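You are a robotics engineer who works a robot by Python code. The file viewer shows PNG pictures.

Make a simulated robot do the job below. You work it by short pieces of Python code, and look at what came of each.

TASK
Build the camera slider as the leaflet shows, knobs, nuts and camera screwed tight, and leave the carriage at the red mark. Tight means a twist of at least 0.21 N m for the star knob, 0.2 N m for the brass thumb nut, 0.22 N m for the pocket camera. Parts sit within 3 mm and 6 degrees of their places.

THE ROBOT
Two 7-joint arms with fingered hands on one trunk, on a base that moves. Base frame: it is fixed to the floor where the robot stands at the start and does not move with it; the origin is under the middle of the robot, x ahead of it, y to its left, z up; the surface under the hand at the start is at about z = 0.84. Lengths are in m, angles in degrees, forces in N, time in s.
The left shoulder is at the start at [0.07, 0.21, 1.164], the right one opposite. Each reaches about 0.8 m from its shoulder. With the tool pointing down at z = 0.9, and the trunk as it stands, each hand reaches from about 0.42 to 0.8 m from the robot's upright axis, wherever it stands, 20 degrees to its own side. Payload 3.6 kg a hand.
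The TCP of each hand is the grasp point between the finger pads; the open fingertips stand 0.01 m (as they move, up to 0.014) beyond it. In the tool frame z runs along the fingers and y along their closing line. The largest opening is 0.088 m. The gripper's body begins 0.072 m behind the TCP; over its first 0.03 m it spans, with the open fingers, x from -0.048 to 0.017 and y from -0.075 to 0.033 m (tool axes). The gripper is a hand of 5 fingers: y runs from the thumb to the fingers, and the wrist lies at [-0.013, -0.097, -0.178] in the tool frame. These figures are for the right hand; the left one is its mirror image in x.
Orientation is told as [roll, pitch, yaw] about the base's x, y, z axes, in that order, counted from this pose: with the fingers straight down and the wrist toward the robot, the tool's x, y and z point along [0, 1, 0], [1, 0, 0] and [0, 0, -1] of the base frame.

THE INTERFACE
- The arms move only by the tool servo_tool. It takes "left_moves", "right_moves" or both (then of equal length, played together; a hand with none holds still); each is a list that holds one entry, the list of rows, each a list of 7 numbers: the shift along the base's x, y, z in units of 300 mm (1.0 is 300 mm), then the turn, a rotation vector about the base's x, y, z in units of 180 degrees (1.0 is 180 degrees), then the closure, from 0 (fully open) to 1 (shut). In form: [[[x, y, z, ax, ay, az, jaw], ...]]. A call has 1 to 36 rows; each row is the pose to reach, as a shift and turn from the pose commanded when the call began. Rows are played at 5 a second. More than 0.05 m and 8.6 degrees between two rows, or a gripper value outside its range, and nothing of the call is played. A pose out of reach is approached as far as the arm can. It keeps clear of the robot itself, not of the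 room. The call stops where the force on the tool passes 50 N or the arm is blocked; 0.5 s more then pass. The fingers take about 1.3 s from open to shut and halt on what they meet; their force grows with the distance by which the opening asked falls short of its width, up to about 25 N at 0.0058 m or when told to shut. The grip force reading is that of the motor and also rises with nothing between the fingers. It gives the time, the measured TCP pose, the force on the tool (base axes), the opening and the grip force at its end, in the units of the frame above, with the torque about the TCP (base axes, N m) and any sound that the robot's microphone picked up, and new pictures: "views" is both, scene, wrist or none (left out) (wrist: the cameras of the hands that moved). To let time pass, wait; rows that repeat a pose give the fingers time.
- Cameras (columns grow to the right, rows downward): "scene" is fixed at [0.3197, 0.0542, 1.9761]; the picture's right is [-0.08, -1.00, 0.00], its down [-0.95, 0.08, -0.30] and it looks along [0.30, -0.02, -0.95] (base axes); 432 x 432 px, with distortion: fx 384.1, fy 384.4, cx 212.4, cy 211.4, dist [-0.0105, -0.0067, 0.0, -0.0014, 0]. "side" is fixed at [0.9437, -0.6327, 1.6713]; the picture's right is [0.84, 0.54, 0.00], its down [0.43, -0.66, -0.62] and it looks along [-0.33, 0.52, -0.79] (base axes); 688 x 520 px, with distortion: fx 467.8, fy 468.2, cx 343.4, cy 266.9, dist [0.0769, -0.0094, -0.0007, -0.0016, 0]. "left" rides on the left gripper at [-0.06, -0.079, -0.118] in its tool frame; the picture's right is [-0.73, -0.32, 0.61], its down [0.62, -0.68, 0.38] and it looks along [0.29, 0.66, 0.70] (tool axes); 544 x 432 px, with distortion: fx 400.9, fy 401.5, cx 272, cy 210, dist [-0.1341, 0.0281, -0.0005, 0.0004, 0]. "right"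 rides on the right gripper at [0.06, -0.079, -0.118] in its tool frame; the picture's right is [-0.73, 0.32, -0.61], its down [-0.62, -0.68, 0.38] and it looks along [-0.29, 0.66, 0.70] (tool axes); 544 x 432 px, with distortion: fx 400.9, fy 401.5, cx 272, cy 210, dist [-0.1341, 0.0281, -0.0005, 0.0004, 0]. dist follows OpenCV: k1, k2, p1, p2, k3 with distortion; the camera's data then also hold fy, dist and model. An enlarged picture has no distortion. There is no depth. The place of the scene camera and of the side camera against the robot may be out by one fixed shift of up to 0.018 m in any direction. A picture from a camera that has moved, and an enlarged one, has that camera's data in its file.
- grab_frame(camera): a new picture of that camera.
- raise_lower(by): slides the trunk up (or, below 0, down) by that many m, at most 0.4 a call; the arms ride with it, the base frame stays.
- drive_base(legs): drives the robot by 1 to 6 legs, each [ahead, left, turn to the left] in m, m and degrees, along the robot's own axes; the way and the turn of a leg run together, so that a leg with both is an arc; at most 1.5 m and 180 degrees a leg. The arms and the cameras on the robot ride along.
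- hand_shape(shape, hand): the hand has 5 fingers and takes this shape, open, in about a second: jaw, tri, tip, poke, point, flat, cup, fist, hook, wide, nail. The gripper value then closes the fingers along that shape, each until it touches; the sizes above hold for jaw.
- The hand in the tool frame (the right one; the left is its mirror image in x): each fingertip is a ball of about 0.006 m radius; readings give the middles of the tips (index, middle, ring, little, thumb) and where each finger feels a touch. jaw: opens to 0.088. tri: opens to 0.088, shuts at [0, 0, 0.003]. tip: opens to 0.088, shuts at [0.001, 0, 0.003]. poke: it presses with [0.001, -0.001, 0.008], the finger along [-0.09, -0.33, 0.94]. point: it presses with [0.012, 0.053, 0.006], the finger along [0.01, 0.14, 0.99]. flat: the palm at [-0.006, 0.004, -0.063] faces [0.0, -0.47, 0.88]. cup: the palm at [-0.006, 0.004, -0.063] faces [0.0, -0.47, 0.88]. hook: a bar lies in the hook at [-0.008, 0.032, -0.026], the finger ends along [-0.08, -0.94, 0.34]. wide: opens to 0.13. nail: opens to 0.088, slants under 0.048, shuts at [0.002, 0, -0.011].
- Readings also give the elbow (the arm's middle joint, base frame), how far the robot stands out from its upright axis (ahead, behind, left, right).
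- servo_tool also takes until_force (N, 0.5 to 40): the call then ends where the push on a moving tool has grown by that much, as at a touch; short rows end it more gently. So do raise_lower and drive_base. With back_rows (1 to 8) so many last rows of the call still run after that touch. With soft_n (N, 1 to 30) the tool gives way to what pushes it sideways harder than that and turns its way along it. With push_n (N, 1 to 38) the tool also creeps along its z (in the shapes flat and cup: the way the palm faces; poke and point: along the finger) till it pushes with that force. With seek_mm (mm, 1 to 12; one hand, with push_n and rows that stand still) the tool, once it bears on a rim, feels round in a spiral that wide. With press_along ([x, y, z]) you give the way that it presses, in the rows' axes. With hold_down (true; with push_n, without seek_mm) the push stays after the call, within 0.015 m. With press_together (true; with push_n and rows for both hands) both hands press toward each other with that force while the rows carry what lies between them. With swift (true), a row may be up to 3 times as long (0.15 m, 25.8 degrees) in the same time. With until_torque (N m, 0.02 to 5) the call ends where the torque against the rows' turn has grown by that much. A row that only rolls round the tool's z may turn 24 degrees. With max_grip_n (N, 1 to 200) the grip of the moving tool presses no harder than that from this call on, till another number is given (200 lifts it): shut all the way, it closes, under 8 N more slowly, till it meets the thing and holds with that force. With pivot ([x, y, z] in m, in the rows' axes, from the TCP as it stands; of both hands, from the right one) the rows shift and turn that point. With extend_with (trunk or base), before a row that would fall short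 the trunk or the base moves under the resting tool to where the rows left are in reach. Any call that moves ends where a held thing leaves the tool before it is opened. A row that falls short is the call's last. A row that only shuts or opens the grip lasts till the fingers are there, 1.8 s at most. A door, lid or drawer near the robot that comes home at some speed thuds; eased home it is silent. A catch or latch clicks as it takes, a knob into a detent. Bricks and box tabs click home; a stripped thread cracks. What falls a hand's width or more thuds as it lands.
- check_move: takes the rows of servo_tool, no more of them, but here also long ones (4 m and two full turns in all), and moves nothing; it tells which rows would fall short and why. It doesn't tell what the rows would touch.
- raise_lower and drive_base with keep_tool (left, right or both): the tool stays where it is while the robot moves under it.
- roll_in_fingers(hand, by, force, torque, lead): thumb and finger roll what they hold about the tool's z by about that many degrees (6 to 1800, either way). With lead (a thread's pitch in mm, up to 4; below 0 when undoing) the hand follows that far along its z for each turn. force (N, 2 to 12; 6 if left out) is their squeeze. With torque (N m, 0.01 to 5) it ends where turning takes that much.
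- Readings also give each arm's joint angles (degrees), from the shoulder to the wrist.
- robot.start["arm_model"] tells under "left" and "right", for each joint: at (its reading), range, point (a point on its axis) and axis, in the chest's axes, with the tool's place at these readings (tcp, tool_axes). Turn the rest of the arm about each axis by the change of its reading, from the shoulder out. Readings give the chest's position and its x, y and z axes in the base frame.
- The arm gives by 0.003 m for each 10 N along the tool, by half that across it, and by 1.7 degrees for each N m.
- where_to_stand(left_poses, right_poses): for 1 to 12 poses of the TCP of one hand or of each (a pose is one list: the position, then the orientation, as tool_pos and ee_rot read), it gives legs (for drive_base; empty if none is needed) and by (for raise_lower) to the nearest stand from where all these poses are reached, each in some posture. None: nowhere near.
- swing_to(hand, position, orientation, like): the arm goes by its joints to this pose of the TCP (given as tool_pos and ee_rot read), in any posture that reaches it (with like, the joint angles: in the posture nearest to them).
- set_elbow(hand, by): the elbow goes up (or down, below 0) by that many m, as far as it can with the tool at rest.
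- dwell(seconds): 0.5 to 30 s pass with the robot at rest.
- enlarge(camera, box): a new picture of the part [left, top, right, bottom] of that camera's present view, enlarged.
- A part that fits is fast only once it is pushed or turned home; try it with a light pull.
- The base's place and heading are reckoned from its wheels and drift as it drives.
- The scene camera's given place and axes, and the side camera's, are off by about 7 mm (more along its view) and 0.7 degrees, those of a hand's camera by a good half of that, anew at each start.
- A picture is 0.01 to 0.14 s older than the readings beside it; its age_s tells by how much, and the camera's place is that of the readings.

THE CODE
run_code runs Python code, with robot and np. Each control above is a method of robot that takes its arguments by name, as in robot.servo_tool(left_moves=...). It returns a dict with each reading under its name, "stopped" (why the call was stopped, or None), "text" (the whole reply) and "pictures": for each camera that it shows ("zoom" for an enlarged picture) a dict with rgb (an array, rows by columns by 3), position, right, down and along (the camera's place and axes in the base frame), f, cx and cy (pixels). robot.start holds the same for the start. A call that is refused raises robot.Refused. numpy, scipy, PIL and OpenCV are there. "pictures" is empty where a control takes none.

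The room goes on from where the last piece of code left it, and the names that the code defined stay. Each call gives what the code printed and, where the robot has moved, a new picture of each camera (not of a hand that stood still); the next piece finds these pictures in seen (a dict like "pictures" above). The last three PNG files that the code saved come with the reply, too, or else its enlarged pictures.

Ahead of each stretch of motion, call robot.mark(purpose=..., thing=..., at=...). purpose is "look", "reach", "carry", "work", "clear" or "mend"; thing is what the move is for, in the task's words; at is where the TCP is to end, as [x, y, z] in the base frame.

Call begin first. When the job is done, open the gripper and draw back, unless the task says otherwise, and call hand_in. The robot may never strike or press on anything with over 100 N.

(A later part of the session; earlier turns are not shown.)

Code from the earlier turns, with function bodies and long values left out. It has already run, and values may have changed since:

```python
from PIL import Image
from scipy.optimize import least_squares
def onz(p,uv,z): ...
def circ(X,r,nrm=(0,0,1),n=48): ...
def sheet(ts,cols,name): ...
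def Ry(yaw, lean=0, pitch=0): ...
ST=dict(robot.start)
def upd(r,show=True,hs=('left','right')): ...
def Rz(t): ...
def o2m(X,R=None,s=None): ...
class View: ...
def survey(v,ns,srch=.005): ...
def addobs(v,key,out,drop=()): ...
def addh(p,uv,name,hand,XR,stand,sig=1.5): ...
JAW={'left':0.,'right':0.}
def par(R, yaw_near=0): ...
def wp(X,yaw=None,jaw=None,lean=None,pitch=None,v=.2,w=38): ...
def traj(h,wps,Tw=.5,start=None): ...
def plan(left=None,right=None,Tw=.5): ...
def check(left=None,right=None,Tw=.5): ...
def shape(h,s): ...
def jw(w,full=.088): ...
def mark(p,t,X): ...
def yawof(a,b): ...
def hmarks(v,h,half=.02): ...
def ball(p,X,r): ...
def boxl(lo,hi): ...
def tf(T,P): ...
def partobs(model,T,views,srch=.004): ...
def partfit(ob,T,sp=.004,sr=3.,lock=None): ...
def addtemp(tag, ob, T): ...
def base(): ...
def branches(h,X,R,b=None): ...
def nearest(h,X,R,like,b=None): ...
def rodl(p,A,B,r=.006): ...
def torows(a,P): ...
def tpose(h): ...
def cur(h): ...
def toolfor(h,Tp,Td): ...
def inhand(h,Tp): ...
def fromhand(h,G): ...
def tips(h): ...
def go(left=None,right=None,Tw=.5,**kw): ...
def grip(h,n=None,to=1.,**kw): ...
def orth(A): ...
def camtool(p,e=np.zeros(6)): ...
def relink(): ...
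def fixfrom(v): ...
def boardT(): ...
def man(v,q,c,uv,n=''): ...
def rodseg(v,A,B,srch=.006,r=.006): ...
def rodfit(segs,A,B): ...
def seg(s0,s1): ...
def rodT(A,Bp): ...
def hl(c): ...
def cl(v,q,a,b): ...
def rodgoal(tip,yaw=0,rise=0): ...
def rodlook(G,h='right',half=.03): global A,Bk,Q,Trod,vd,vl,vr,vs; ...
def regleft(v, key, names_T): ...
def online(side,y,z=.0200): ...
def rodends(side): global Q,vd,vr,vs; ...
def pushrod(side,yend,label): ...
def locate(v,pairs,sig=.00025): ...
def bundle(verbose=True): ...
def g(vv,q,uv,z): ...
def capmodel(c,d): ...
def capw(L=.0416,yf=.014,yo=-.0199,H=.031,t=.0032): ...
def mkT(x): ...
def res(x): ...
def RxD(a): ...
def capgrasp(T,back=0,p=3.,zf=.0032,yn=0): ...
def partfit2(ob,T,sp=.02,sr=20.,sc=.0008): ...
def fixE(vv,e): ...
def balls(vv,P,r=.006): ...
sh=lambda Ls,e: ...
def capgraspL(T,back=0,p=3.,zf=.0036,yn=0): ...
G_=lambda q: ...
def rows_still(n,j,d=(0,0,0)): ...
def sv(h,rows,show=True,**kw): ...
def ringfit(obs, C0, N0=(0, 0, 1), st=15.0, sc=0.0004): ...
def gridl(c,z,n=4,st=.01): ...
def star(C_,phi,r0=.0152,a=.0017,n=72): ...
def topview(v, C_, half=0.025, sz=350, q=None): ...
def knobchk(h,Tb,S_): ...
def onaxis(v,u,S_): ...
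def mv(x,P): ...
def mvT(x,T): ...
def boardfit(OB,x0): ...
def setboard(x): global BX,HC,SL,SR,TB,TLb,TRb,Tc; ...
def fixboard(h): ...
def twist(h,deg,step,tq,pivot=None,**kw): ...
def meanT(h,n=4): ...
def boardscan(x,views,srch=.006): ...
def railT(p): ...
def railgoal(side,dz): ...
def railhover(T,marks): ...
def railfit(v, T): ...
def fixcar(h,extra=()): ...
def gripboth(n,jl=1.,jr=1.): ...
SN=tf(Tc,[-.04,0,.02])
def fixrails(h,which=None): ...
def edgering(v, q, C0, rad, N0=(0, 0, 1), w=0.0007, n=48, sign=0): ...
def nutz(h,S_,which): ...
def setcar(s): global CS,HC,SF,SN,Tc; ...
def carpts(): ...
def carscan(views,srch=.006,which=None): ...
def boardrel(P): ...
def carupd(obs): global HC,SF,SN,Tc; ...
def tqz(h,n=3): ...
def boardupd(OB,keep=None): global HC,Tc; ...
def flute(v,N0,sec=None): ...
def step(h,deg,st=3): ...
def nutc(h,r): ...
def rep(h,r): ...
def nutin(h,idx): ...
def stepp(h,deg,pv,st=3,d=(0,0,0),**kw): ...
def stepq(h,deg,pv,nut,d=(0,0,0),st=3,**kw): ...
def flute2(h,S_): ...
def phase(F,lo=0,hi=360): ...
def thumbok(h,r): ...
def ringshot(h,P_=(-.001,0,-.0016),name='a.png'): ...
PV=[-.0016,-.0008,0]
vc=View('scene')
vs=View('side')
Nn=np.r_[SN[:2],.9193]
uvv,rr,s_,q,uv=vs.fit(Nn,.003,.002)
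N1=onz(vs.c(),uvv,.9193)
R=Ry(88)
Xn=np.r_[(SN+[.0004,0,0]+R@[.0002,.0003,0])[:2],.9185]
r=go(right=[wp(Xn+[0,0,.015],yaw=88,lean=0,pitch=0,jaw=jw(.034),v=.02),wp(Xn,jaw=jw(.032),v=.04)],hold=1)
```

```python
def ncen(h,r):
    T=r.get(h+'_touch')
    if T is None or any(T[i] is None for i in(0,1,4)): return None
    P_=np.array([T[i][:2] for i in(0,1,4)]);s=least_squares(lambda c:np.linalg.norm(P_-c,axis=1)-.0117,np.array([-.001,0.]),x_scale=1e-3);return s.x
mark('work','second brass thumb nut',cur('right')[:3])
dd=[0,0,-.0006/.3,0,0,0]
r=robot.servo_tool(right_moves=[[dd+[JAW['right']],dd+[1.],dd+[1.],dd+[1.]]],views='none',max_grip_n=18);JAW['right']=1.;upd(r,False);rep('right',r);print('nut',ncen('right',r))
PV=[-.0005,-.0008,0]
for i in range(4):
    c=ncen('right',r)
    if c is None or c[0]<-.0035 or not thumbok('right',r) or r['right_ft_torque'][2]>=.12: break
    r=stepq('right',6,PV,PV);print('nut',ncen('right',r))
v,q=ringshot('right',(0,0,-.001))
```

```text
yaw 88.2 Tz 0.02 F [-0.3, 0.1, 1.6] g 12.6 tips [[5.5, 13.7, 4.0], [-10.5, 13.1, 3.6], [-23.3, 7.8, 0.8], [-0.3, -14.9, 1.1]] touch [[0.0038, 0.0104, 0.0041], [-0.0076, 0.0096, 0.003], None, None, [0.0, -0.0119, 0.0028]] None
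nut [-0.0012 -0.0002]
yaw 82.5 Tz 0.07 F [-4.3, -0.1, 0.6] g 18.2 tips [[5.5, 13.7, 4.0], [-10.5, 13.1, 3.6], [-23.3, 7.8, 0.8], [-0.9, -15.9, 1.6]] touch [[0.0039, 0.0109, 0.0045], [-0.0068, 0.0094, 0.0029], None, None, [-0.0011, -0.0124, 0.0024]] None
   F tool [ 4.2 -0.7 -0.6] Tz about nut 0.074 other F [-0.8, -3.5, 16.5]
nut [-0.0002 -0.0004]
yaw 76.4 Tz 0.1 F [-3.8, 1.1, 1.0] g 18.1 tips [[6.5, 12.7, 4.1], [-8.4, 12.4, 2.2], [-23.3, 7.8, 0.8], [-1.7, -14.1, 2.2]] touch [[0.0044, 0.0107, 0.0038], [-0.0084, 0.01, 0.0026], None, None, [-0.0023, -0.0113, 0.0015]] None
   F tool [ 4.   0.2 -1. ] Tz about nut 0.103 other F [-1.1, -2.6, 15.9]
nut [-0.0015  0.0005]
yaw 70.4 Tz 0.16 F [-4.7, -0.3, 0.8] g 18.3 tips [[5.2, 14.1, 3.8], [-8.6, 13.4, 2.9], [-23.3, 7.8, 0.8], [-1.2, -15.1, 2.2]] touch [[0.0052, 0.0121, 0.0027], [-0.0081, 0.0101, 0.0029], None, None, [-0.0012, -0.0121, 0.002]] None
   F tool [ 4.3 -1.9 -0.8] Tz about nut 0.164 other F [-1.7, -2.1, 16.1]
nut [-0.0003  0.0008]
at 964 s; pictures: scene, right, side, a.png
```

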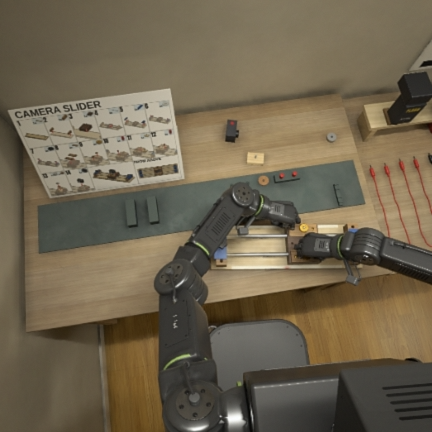

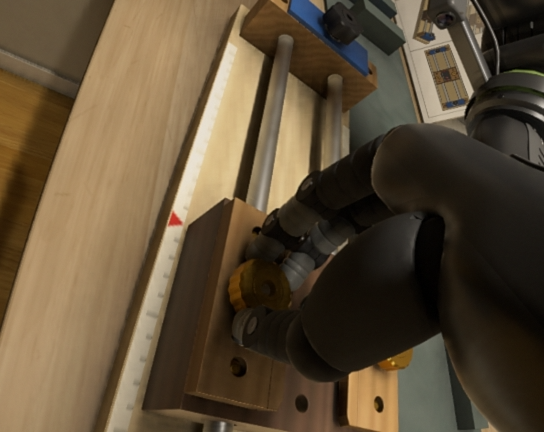

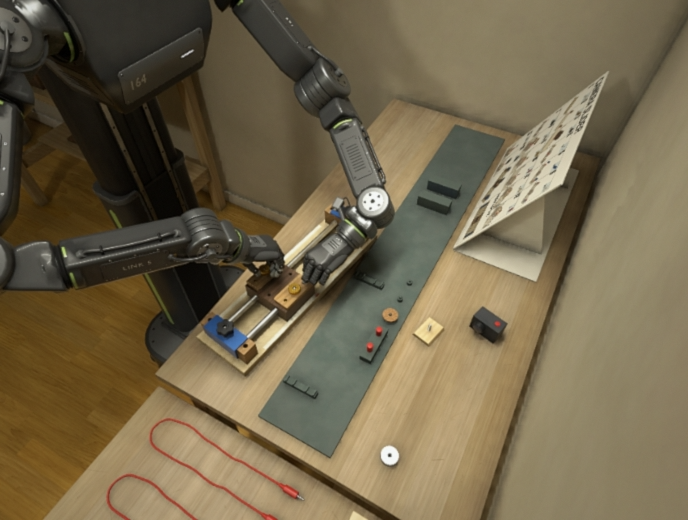

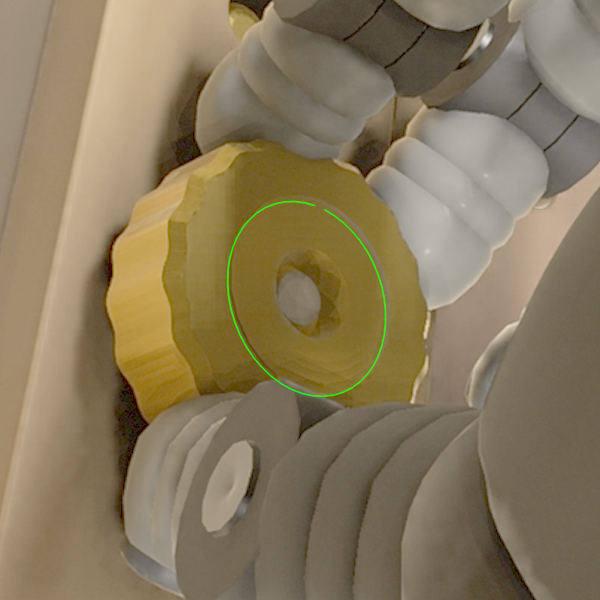

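```python
r=stepq('right',2,PV,PV,max_grip_n=25);print('nut',ncen('right',r))
for i in range(6):
    c=ncen('right',r)
    if c is None or c[0]<-.0038 or not thumbok('right',r) or r['right_ft_torque'][2]>=.26: break
    r=stepq('right',3.5,[-.001,-.005,0],PV);print('nut',ncen('right',r))
tqz('right',2)
v,q=ringshot('right',(0,0,-.001))
```

```text
yaw 68.6 Tz 0.16 F [-3.0, -1.3, 0.6] g 25.3 tips [[5.2, 14.1, 3.8], [-9.8, 12.7, 2.8], [-23.3, 7.8, 0.8], [0.2, -13.7, 2.0]] touch [[0.0038, 0.012, 0.0041], [-0.0077, 0.0106, 0.003], None, None, [0.0003, -0.0107, 0.0015]] None
   F tool [ 2.3 -2.3 -0.6] Tz about nut 0.163 other F [-2.1, -3.3, 15.8]
nut [-0.0007  0.0011]
yaw 65.1 Tz 0.18 F [-4.0, -1.3, 0.6] g 24.9 tips [[5.2, 14.1, 3.8], [-9.8, 12.7, 2.8], [-23.3, 7.8, 0.8], [0.2, -13.7, 2.0]] touch [[0.0045, 0.0127, 0.0038], [-0.008, 0.01, 0.003], None, None, [-0.0006, -0.011, 0.0018]] None
   F tool [ 3.1 -2.9 -0.6] Tz about nut 0.184 other F [-1.0, -2.3, 16.3]
nut [0.0001 0.0013]
yaw 61.3 Tz 0.17 F [-5.1, -0.5, -0.1] g 24.8 tips [[5.2, 14.1, 3.8], [-9.8, 12.7, 2.8], [-23.3, 7.8, 0.8], [0.2, -13.7, 2.0]] touch [[0.004, 0.0116, 0.0044], [-0.0082, 0.01, 0.0036], None, None, [0.0002, -0.0105, 0.0018]] None
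   F tool [ 4.2 -2.9  0.1] Tz about nut 0.175 other F [0.3, -3.5, 15.6]
nut [-0.0008  0.001 ]
yaw 58.0 Tz 0.07 F [-2.7, -2.4, 0.9] g 25.2 tips [[8.7, 13.8, 3.4], [-9.3, 11.9, 3.4], [-23.3, 7.8, 0.8], [2.4, -14.3, 1.4]] touch [[0.0066, 0.0112, 0.004], [-0.0057, 0.0095, 0.0026], None, None, [0.0017, -0.011, 0.0016]] None
   F tool [ 1.  -3.5 -0.9] Tz about nut 0.073 other F [-0.9, -1.6, 16.4]
nut [0.0018 0.0006]
yaw 54.2 Tz 0.15 F [-4.2, 0.9, 0.2] g 24.8 tips [[7.6, 13.7, 3.3], [-8.8, 13.1, 3.0], [-23.3, 7.8, 0.8], [0.0, -13.4, 1.9]] touch [[0.0059, 0.0123, 0.0032], [-0.0064, 0.0103, 0.0029], None, None, [0.001, -0.0111, 0.0017]] None
   F tool [ 3.9 -1.7 -0.2] Tz about nut 0.154 other F [0.0, -3.4, 16.6]
nut [0.0012 0.0011]
yaw 51.2 Tz 0.2 F [-4.0, 0.4, -0.3] g 25.3 tips [[7.6, 13.7, 3.3], [-8.8, 13.1, 3.0], [-23.3, 7.8, 0.8], [0.0, -13.4, 1.9]] touch [[0.006, 0.012, 0.0034], [-0.0059, 0.0108, 0.0035], None, None, [0.0008, -0.0113, 0.002]] None
   F tool [ 3.4 -2.2  0.3] Tz about nut 0.204 other F [0.8, -2.6, 15.0]
nut [0.001 0.001]
yaw 47.3 Tz 0.15 F [-0.9, -0.4, 0.0] g 25.2 tips [[6.2, 14.8, 4.6], [-9.2, 11.9, 3.1], [-23.3, 7.8, 0.8], [1.3, -13.9, 2.0]] touch [[0.0059, 0.0122, 0.0034], [-0.0063, 0.008, 0.0032], None, None, [0.0023, -0.0104, 0.0018]] None
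   F tool [ 0.4 -0.9 -0. ] Tz about nut 0.151 other F [-0.4, -1.3, 15.6]
nut [0.0031 0.0011]
Tz [0.19, 0.15] 0.17 F [-0.56, -0.8, 0.23]
at 970 s; pictures: scene, right, side, a.png
```

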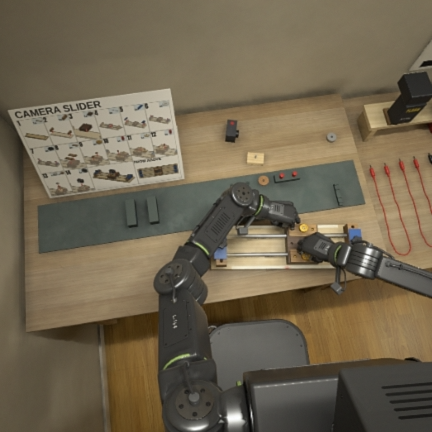

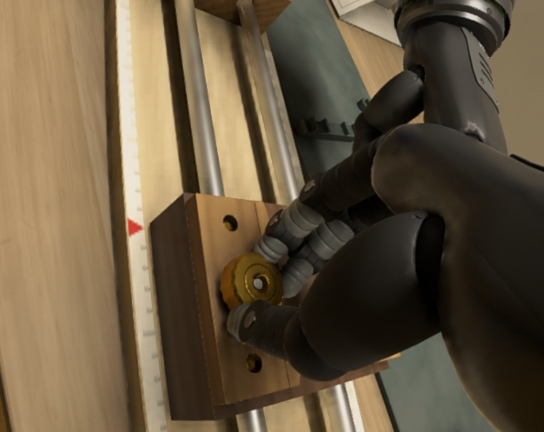

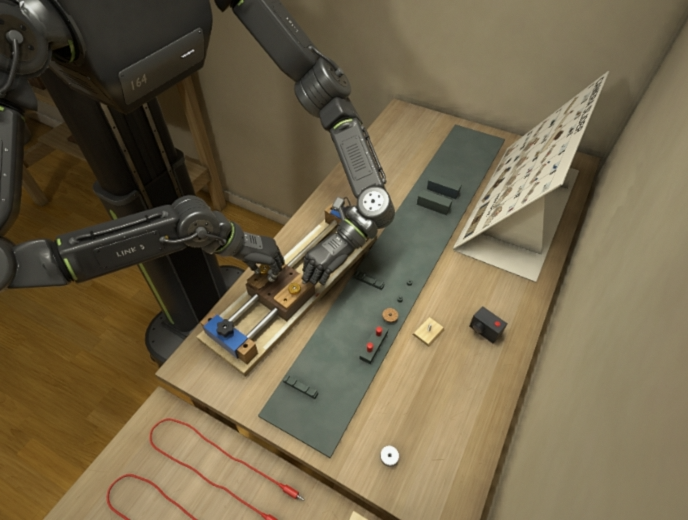

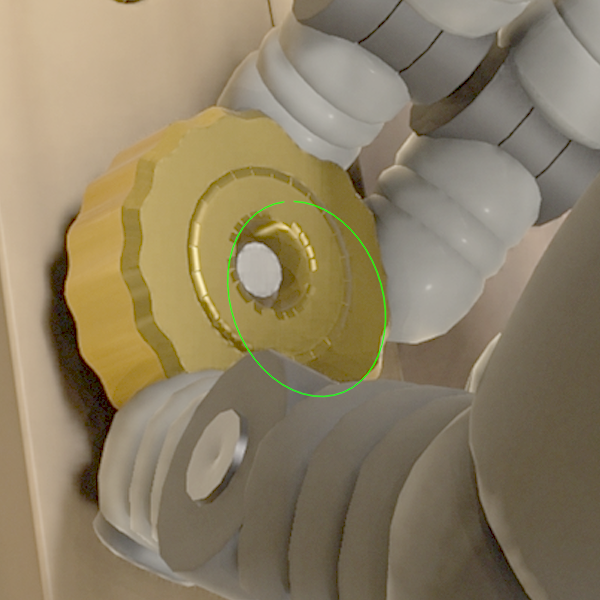

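```python
X=cur('right')[:3];mark('mend','second brass thumb nut',X)
JAW['right']=jw(.017)
R=Ry(82);Xn=np.r_[(SN+[.0004,0,0]+R@[.0012,.0003,0])[:2],X[2]]
r=go(right=[wp(X+[0,0,.0003],jaw=jw(.034),v=.0005),wp(Xn+[0,0,.0004],yaw=82,lean=0,pitch=0,v=.004)],hold=1);print(r['right_fingertips'])
vs=View('side');o=carscan([vs],.004);print(o)
v,q=ringshot('right')
X,R=o2m(*camtool(v.virt));uvv,rr,s_,q2,uv=v.fit(X+R@[-.001,0,-.0012],.003,.003);N1=onz(v.c(),uvv,X[2]+.0012);print('in tool',(N1-X)@R*1e3,s_);FD=flute(v,N1);Image.fromarray(FD).save('b.png')
```

```text
t 973.6 stopped: None
  right [0.5026, -0.2243, 0.9188] [0.0, -0.2, 81.8] F [0.2, -0.2, -0.6] T [0.0, 0.0, -0.01] w 0.0311 g 0.1 q [41.0, 51.3, -76.2, 112.3, 70.6, -44.2, -29.9]
   | left_still pressing with: 16
   | left_touch: [[-0.0012, 0.0053, 0.0048], -, -, -, -]
   | right joints allow a turn about the tool's z of: [80.0, -190.0]
[[0.0054, 0.0223, 0.0045], [-0.0095, 0.0229, 0.0028], [-0.0224, 0.0227, 0.0009], [-0.0368, 0.0245, -0.0099], [0.0002, -0.0242, 0.0028]]
[('side', 0, array([0.8, 1.5]), np.float32(2.3)), ('side', 1, array([-0.4,  1.6]), np.float32(1.7)), ('side', 2, array([ 0.9, -0.7]), np.float32(1.7)), ('side', 3, array([-0.4,  0.8]), np.float32(3.2)), ('side', 4, array([-0.5,  3.2]), np.float32(1.8)), ('side', 5, array([-1.1, -4.8]), np.float32(1.7))]
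in tool [ 0.8235 -1.805  -1.2003] 1.3552122
at 974 s; pictures: scene, right, side, c.png, a.png, b.png
```

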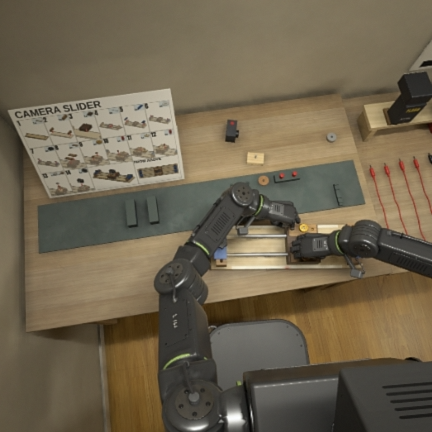

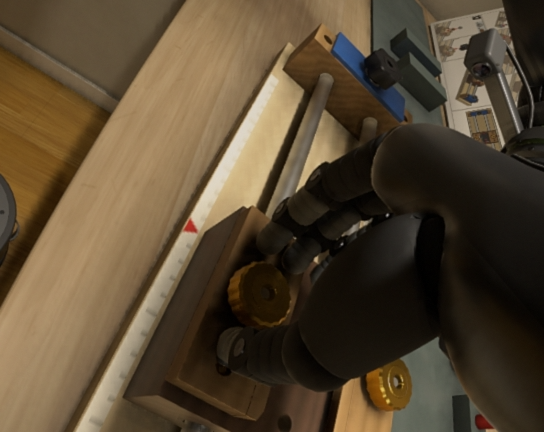

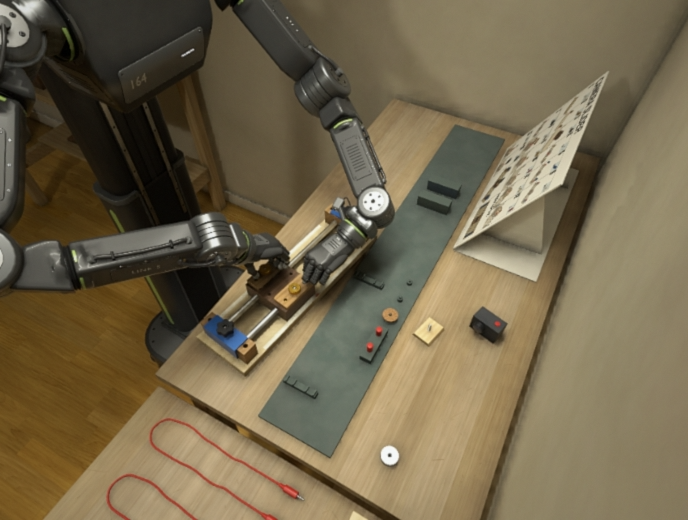

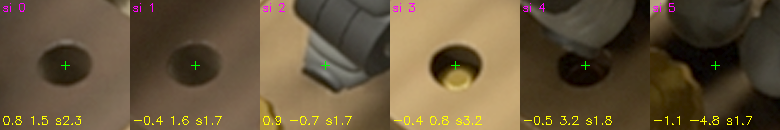

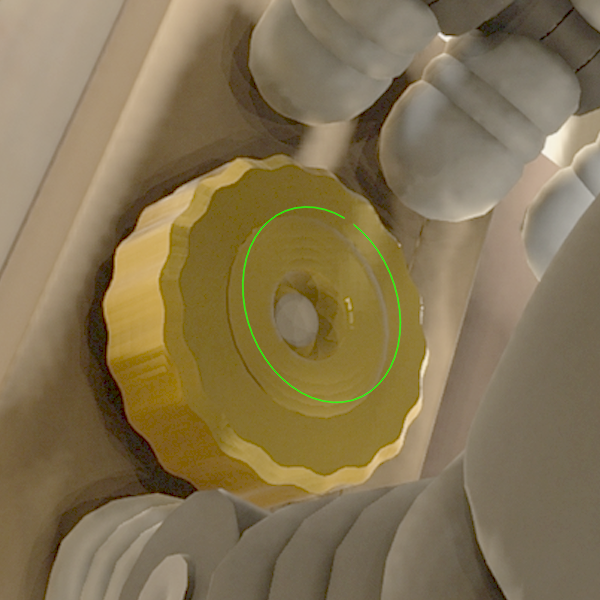

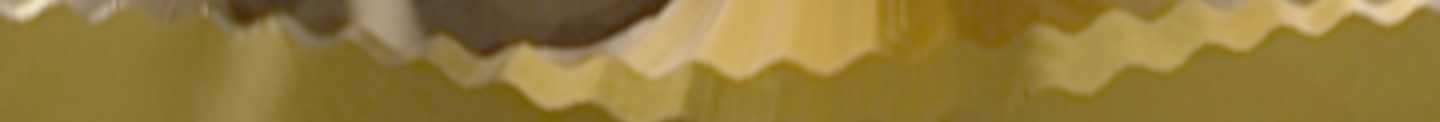

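```python
mark('work','second brass thumb nut',cur('right')[:3])
X,R=tpose('right');dd=list(R@np.array([.0007,-.0015,.0002])/.3)+[0,0,0]
r=robot.servo_tool(right_moves=[[dd+[JAW['right']],dd+[JAW['right']],dd+[1.],dd+[1.],dd+[1.]]],views='none',max_grip_n=25);JAW['right']=1.;upd(r,False);rep('right',r);print('nut',ncen('right',r))
PV=[-.0012,-.0005,0]
r=stepq('right',12,PV,PV);print('nut',ncen('right',r))
for i in range(4):
    c=ncen('right',r)
    if c is None or c[0]<-.0042 or not thumbok('right',r) or r['right_ft_torque'][2]>=.26: break
    r=stepq('right',4,[-.002,-.010,0] if c[0]<0 else PV,PV);print('nut',ncen('right',r))
tqz('right',2)
v,q=ringshot('right')
```

```text
yaw 81.8 Tz 0.04 F [-4.1, 1.4, 0.0] g 25.0 tips [[3.7, 13.7, 2.8], [-10.4, 14.2, 3.2], [-23.3, 10.4, 0.6], [1.6, -12.7, 1.7]] touch [[0.0027, 0.0105, 0.0029], [-0.0087, 0.0123, 0.0032], None, None, [0.0, -0.0103, 0.0022]] None
nut [-0.0042  0.0011]
yaw 70.1 Tz 0.16 F [-15.1, 0.7, -1.2] g 25.2 tips [[4.6, -2.9, -0.5], [-8.8, 12.8, 3.6], [-24.0, 4.4, 2.3], [1.6, -5.3, -0.9]] touch [None, [-0.0088, 0.0148, 0.0041], [-0.021, 0.0047, 0.0067], None, [-0.0016, -0.0047, 0.0039]] None
   F tool [14.4 -4.5  1.3] Tz about nut 0.173 other F [5.6, -2.2, 17.7]
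nut None
Tz [0.15, 0.15] 0.15 F [-14.68, 0.49, 0.09]
at 979 s; pictures: scene, right, side, a.png
```

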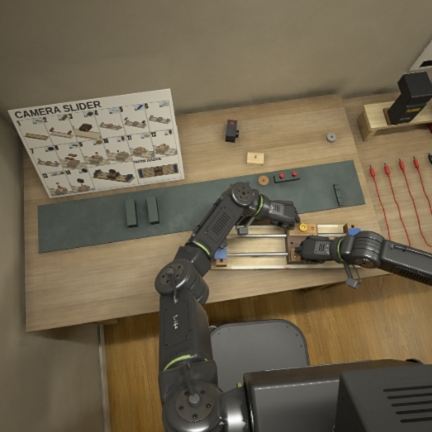

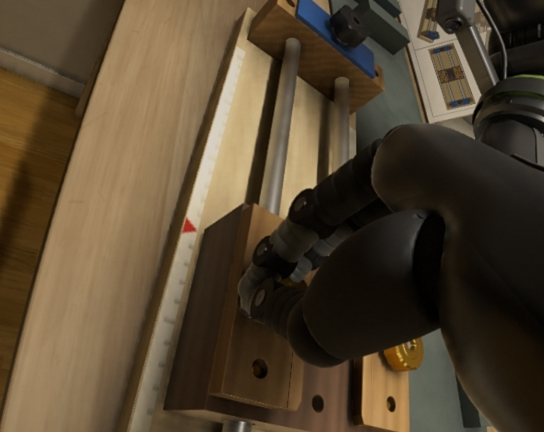

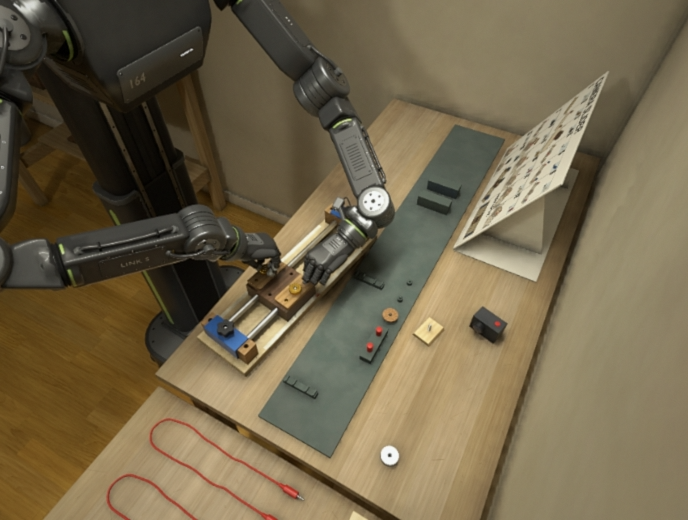

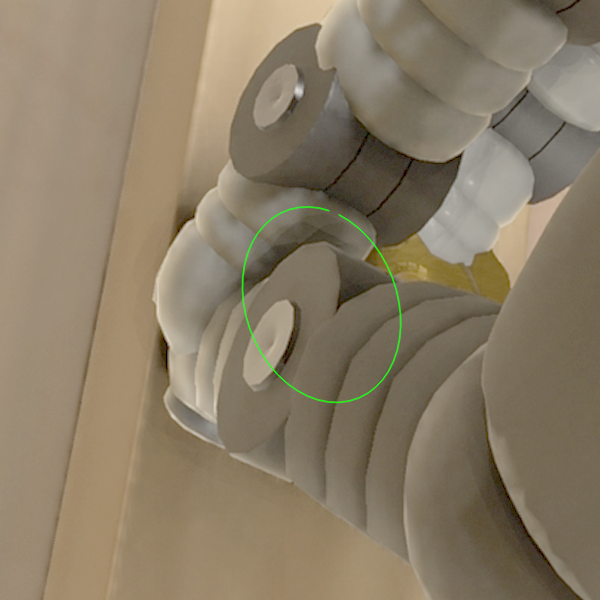

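```python
mark('mend','second brass thumb nut',cur('right')[:3]+[0,0,.016])
r=sv('right',[[[-.001/.3,0,.003/.3,0,0,0,.95],[-.001/.3,0,.009/.3,0,0,0,.9],[0,0,.015/.3,0,0,0,.8],[0,0,.016/.3,0,0,0,.6]]]);print(r['left_fingertips'][0],r['left_ft_force'])
vc=View('scene');vs=View('side');o=carscan([vc,vs],.009);Image.open('c.png').save('b.png');OB=boardscan(BX,(vs,vc),.008)
```

```text
t 979.9 stopped: None
  right [0.4944, -0.2324, 0.9261] [0.8, 1.2, 69.9] F [-18.2, -14.9, -9.0] T [-0.3, 0.39, 0.23] w 0.0333 g 0.2 q [36.9, 53.9, -73.0, 118.8, 56.9, -45.5, -9.4]
   | left_still pressing with: 16
   | left_touch: [[-0.0025, 0.0019, 0.0035], -, -, -, -]
   | right_touch: [[0.0015, 0.0172, 0.0009], [-0.0104, 0.0293, 0.0071], -, -, -]
   | right joints allow a turn about the tool's z of: [60.0, -210.0]
[-0.0021, -0.0007, 0.0017] [13.7, 0.9, 17.1]
at 980 s; pictures: scene, right, left, side, b.png, c.png
```

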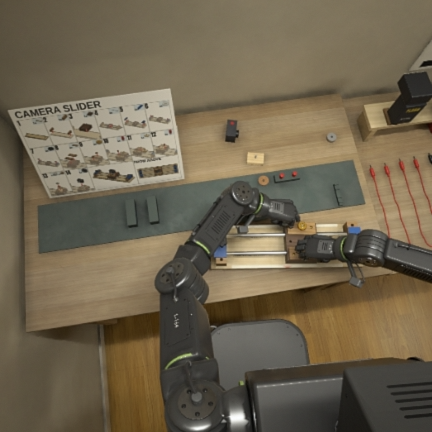

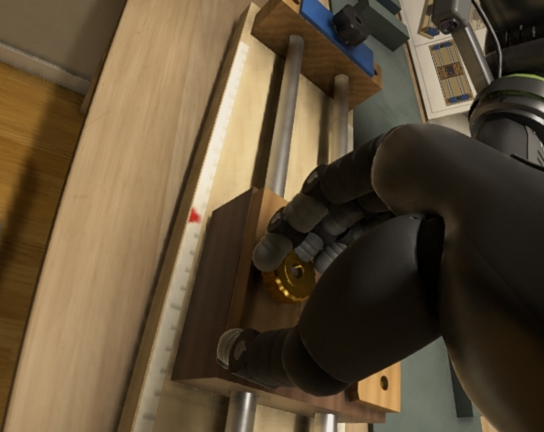

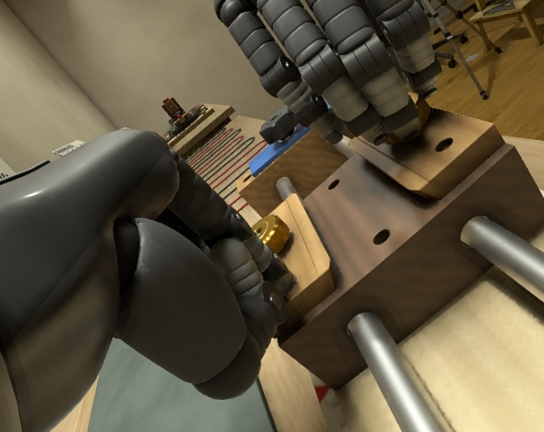

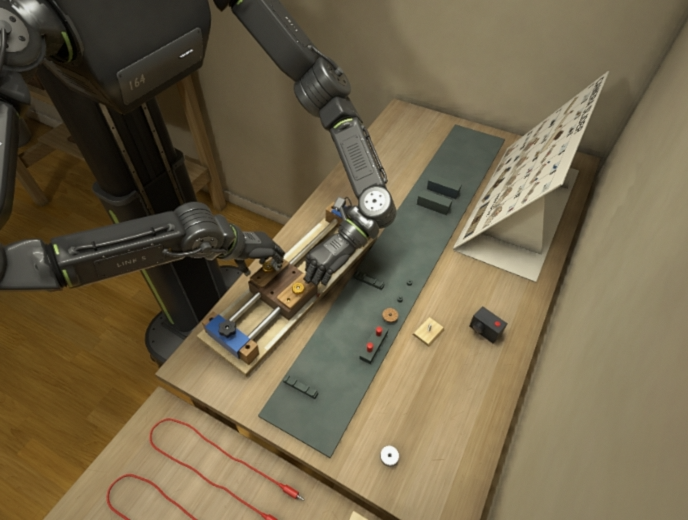

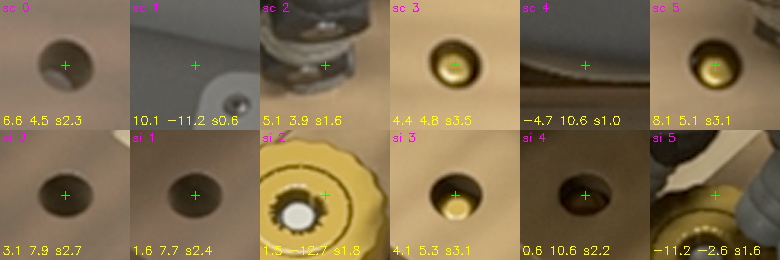

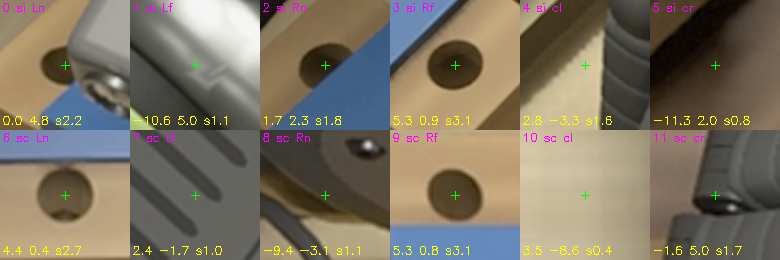

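```python
print(r['right_fingertips'])
vl=View('left');vr=View('right');P_=np.array([.512,-.205,.92])
sheet([(255*(v.look(P_,.035,700)['clean']/255.)**.55).astype(np.uint8) for v in(vs,vl)],2,'a.png')
sheet([(255*(v.look(P_,.035,700)['clean']/255.)**.55).astype(np.uint8) for v in(vr,vc)],2,'b.png')
```

```text
[[0.0049, 0.0119, 0.0005], [-0.0097, 0.0283, 0.0041], [-0.0205, 0.0302, -0.0012], [-0.0366, 0.0265, -0.0103], [-0.0004, -0.024, 0.0023]]
at 980 s; pictures: a.png, b.png
```

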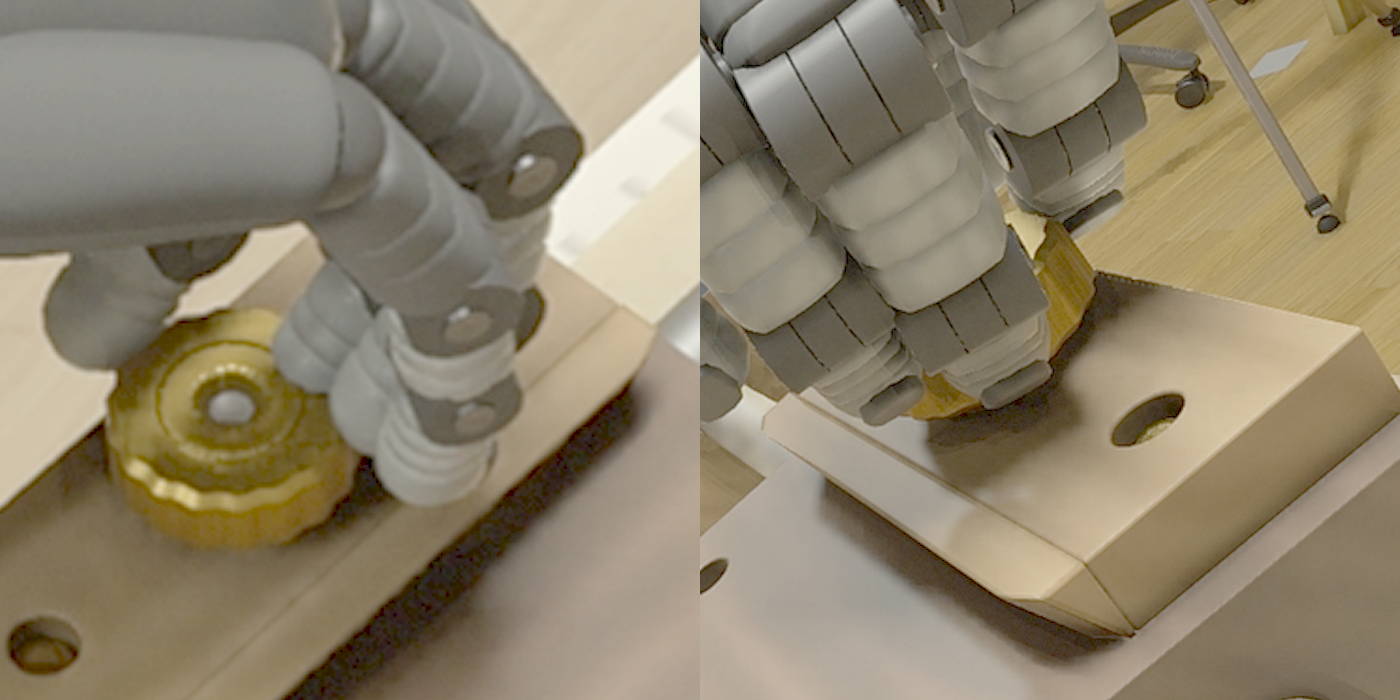

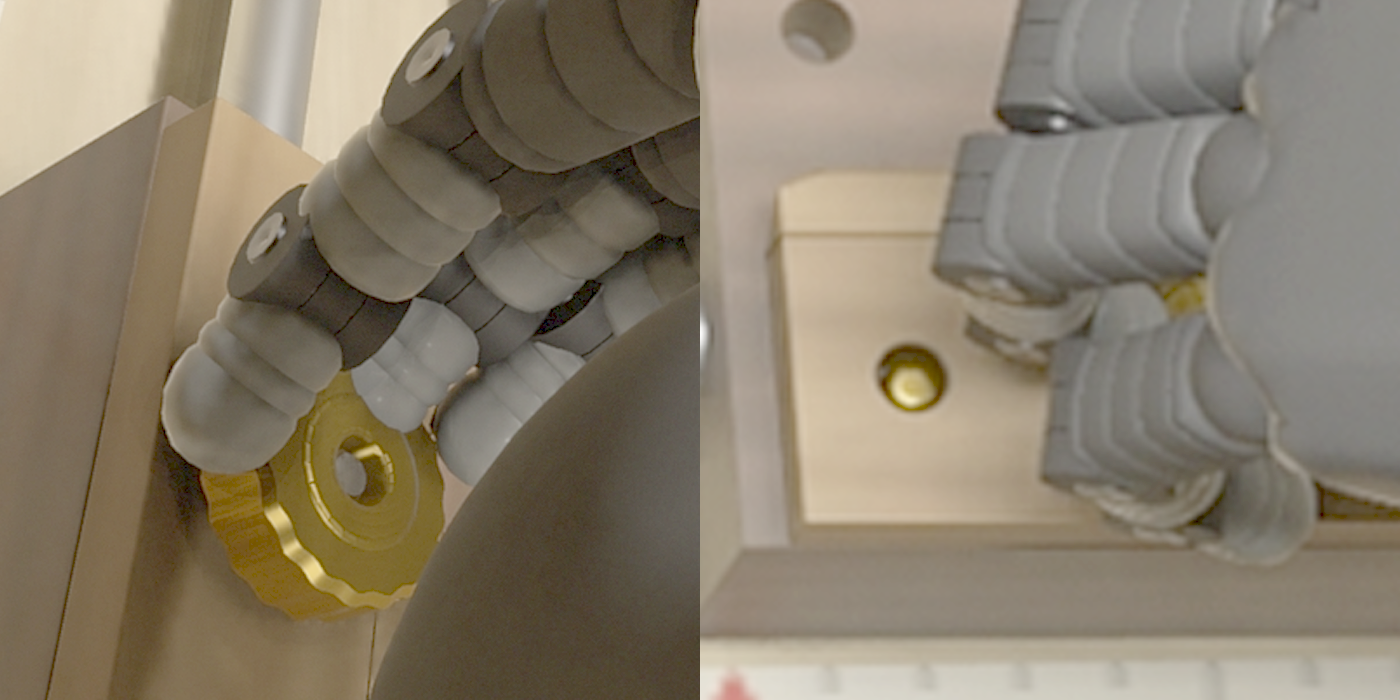

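```python
rows=[[-.001*k/.3,.0004*k/.3,-.0016*k/.3,0,0,0,.6] for k in range(1,7)]
r=sv('right',[rows+[rows[-1]]*2]);print(r['right_fingertips'],r['left_ft_force'],r['left_fingertips'][0])
```

```text
t 982.1 stopped: None
  right [0.4917, -0.2294, 0.9235] [0.5, 0.9, 69.7] F [-13.0, -17.6, -2.9] T [-0.18, 0.2, 0.03] w 0.0338 g 0.1 q [35.9, 53.4, -73.2, 118.4, 55.2, -44.6, -8.8]
   | left_mean force: [4.55, 6.21, 15.75]
   | left_still pressing with: 16
   | left_touch: [[-0.0014, 0.0035, 0.0055], -, -, -, -]
   | right_mean force: [-13.56, -17.17, -2.73]
   | right_touch: [[0.0024, 0.0155, 0.0003], [-0.011, 0.0263, 0.0085], [-0.0204, 0.0213, 0.0011], -, -]
   | right joints allow a turn about the tool's z of: [60.0, -210.0]
[[0.0047, 0.0108, 0.0001], [-0.0112, 0.026, 0.004], [-0.0231, 0.0245, -0.0012], [-0.0366, 0.0265, -0.0103], [0.0005, -0.024, 0.0033]] [4.8, 6.9, 14.3] [-0.0021, 0.0011, 0.003]
at 982 s; pictures: scene, right, left, side
```

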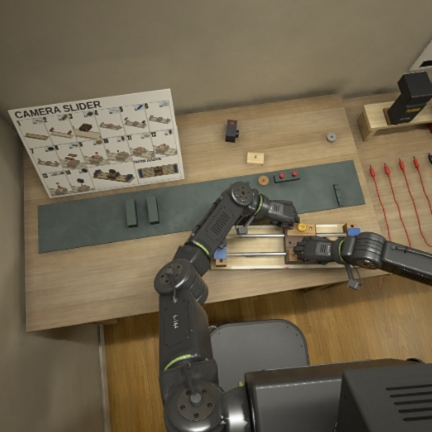

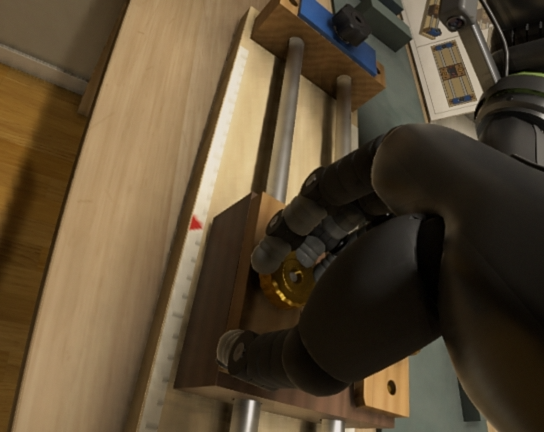

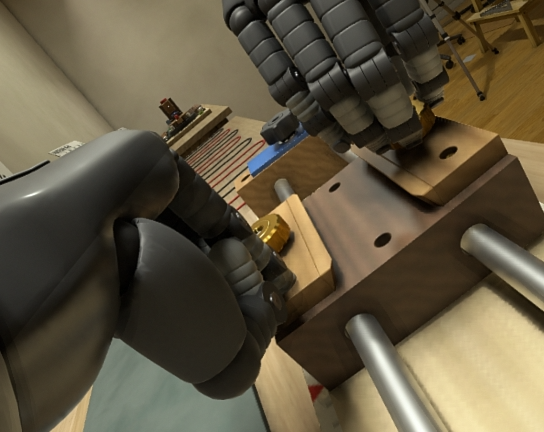

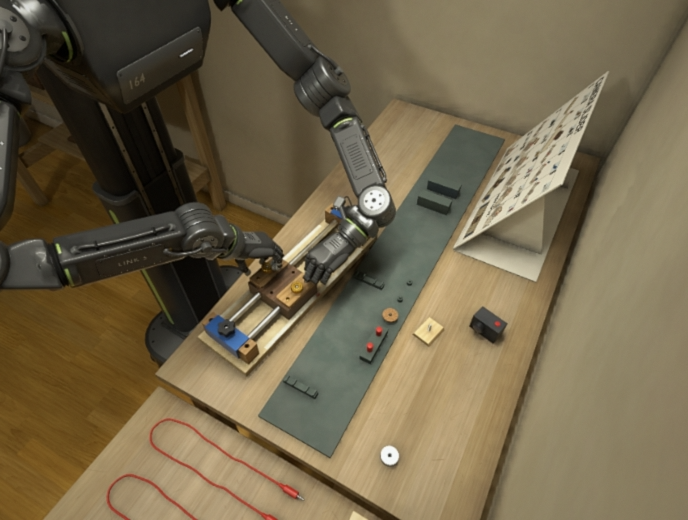

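```python
def relmove(h,d,deg,pv,jaw,n=5,hold=1):
    X,R=tpose(h);p=R@np.array(pv);d=R@np.array(d)
    rows=[[d[0]/.3*(i+1)/n,d[1]/.3*(i+1)/n,d[2]/.3*(i+1)/n,0,0,(i+1)*deg/n/180,jaw] for i in range(n)];rows+=[rows[-1]]*hold
    r=robot.servo_tool(**{h+'_moves':[rows]},views='none',pivot=[float(a) for a in p]);JAW[h]=jaw;upd(r,False);rep(h,r);X,R=tpose(h);print(X,'F tool',(np.array(r[h+'_ft_force'])@R).round(1),'left',r['left_ft_force']);return r
r=relmove('right',[0,-.005,.002],15,[-.009,.014,0],.6)
```

```text
yaw 84.8 Tz 0.01 F [0.4, -0.3, 0.5] g 0.0 tips [[4.8, 23.8, 3.7], [-8.7, 25.1, 3.4], [-23.1, 24.5, -1.2], [0.5, -24.0, 3.3]] touch None None
[ 0.4969 -0.2316  0.9254] F tool [-0.4 -0.3 -0.5] left [1.9, 1.1, 15.0]
at 984 s; pictures: scene, right, side
```

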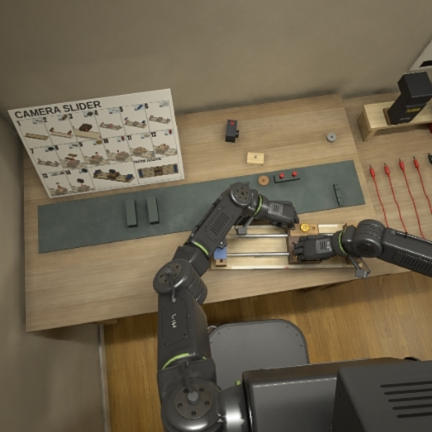

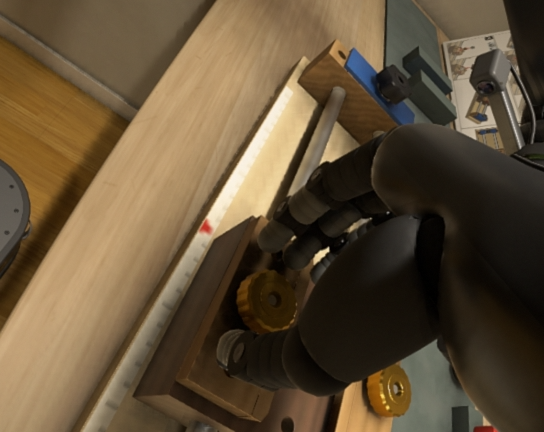

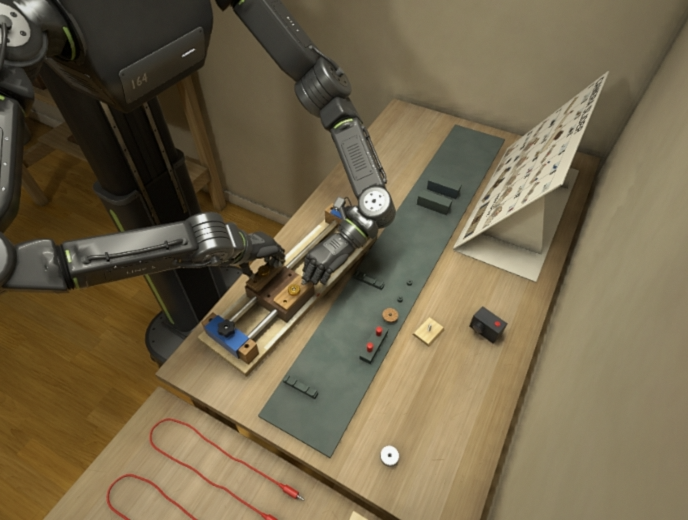

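```python
vc=View('scene');vs=View('side');o=carscan([vc,vs],.007);Image.open('c.png').save('b.png');OB=boardscan(BX,(vs,vc),.007);print(ST['left_fingertips'][0],ST['left_touch'])
```

```text
[-0.0011, 0.0076, 0.0054] [[-0.0001, 0.0088, 0.006], None, None, None, None]
at 984 s; pictures: b.png, c.png
```

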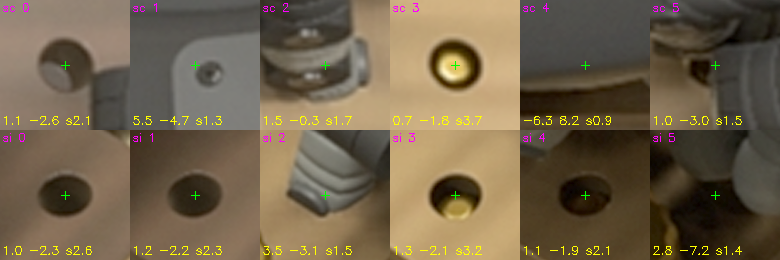

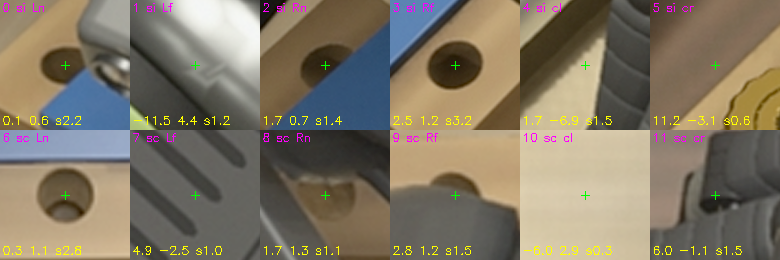

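```python
boardupd(OB,keep=[0,3,6,9]);carupd([(vs,0),(vs,1),(vs,3),(vc,3),(vc,0)])
vr,ts=fixrails('right',[5]) if False else (View('right'),None)
Nn=np.r_[SN[:2]+[.0003,0],.9194]
q=vr.look(Nn,.022,600,lines=[circ(Nn,.0072)]);Image.fromarray((255*(q['rgb']/255.)**.55).astype(np.uint8)).save('a.png');print(SN,cur('right'))
```

```text
board shift mm [14.3 -1.4] turn -4.14 res [-0.1, -0.2, -0.1, -0.0, 0.1, 0.3, 0.1, -0.0]
carriage [ 0.5432 -0.2313  0.897 ] yaw -3.58 rel to board [  0.3 -48.1] res [0.8, -2.4, 1.0, -2.4, 0.9, -2.1, 1.4, -2.7, 0.7, -2.1]
[ 0.5033 -0.2288  0.917 ] [ 0.4969 -0.2316  0.9254 84.8    -0.1    -0.2     0.6   ]
at 984 s; pictures: a.png
```

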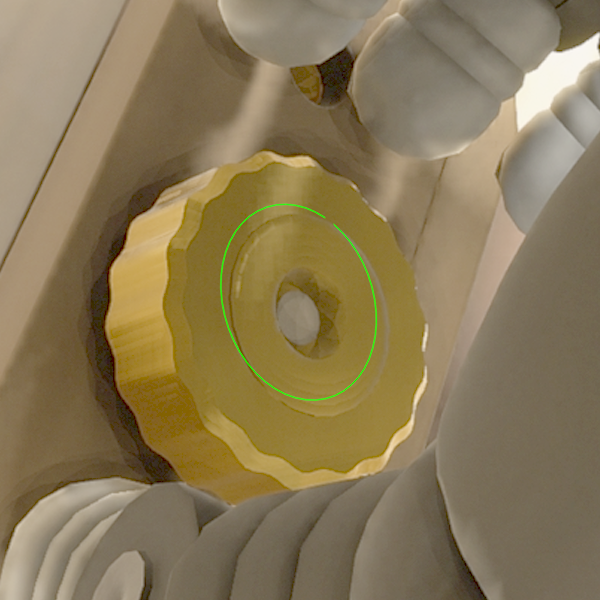

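```python
locate(vr,[(Nn,vr.tov(q,(309,314)))])
R=Ry(86);Xn=np.r_[(Nn+R@[.0003,.0003,0])[:2],.9184]
r=go(right=[wp(Xn+[0,0,.005],yaw=86,lean=0,pitch=0,jaw=jw(.033),v=.02),wp(Xn,jaw=jw(.032),v=.02)],hold=1);print(r['right_fingertips'])
v,q=ringshot('right',(0,0,-.001))
```

```text
res mm [[-0.05, -0.06]]
right true-read [-0.8  1.6 -1.4] true [ 0.4961 -0.23    0.924 ]
t 986.7 stopped: None
  right [0.5031, -0.2294, 0.9173] [-0.1, -0.2, 85.8] F [0.7, -0.4, 0.9] T [0.01, 0.0, 0.01] w 0.0326 g 0.1 q [41.7, 51.4, -76.3, 110.8, 75.3, -45.4, -37.1]
   | left_still pressing with: 16
   | left_touch: [[-0.0021, 0.0022, 0.0044], -, -, -, -]
   | right_touch: [-, -, -, -, [0.0024, -0.0263, 0.0107]]
   | right joints allow a turn about the tool's z of: [80.0, -190.0]
[[0.0055, 0.022, 0.0031], [-0.0088, 0.022, 0.0035], [-0.0228, 0.0226, 0.0], [-0.0352, 0.0242, -0.01], [-0.0007, -0.0228, 0.0032]]
at 987 s; pictures: scene, right, left, side, a.png
```

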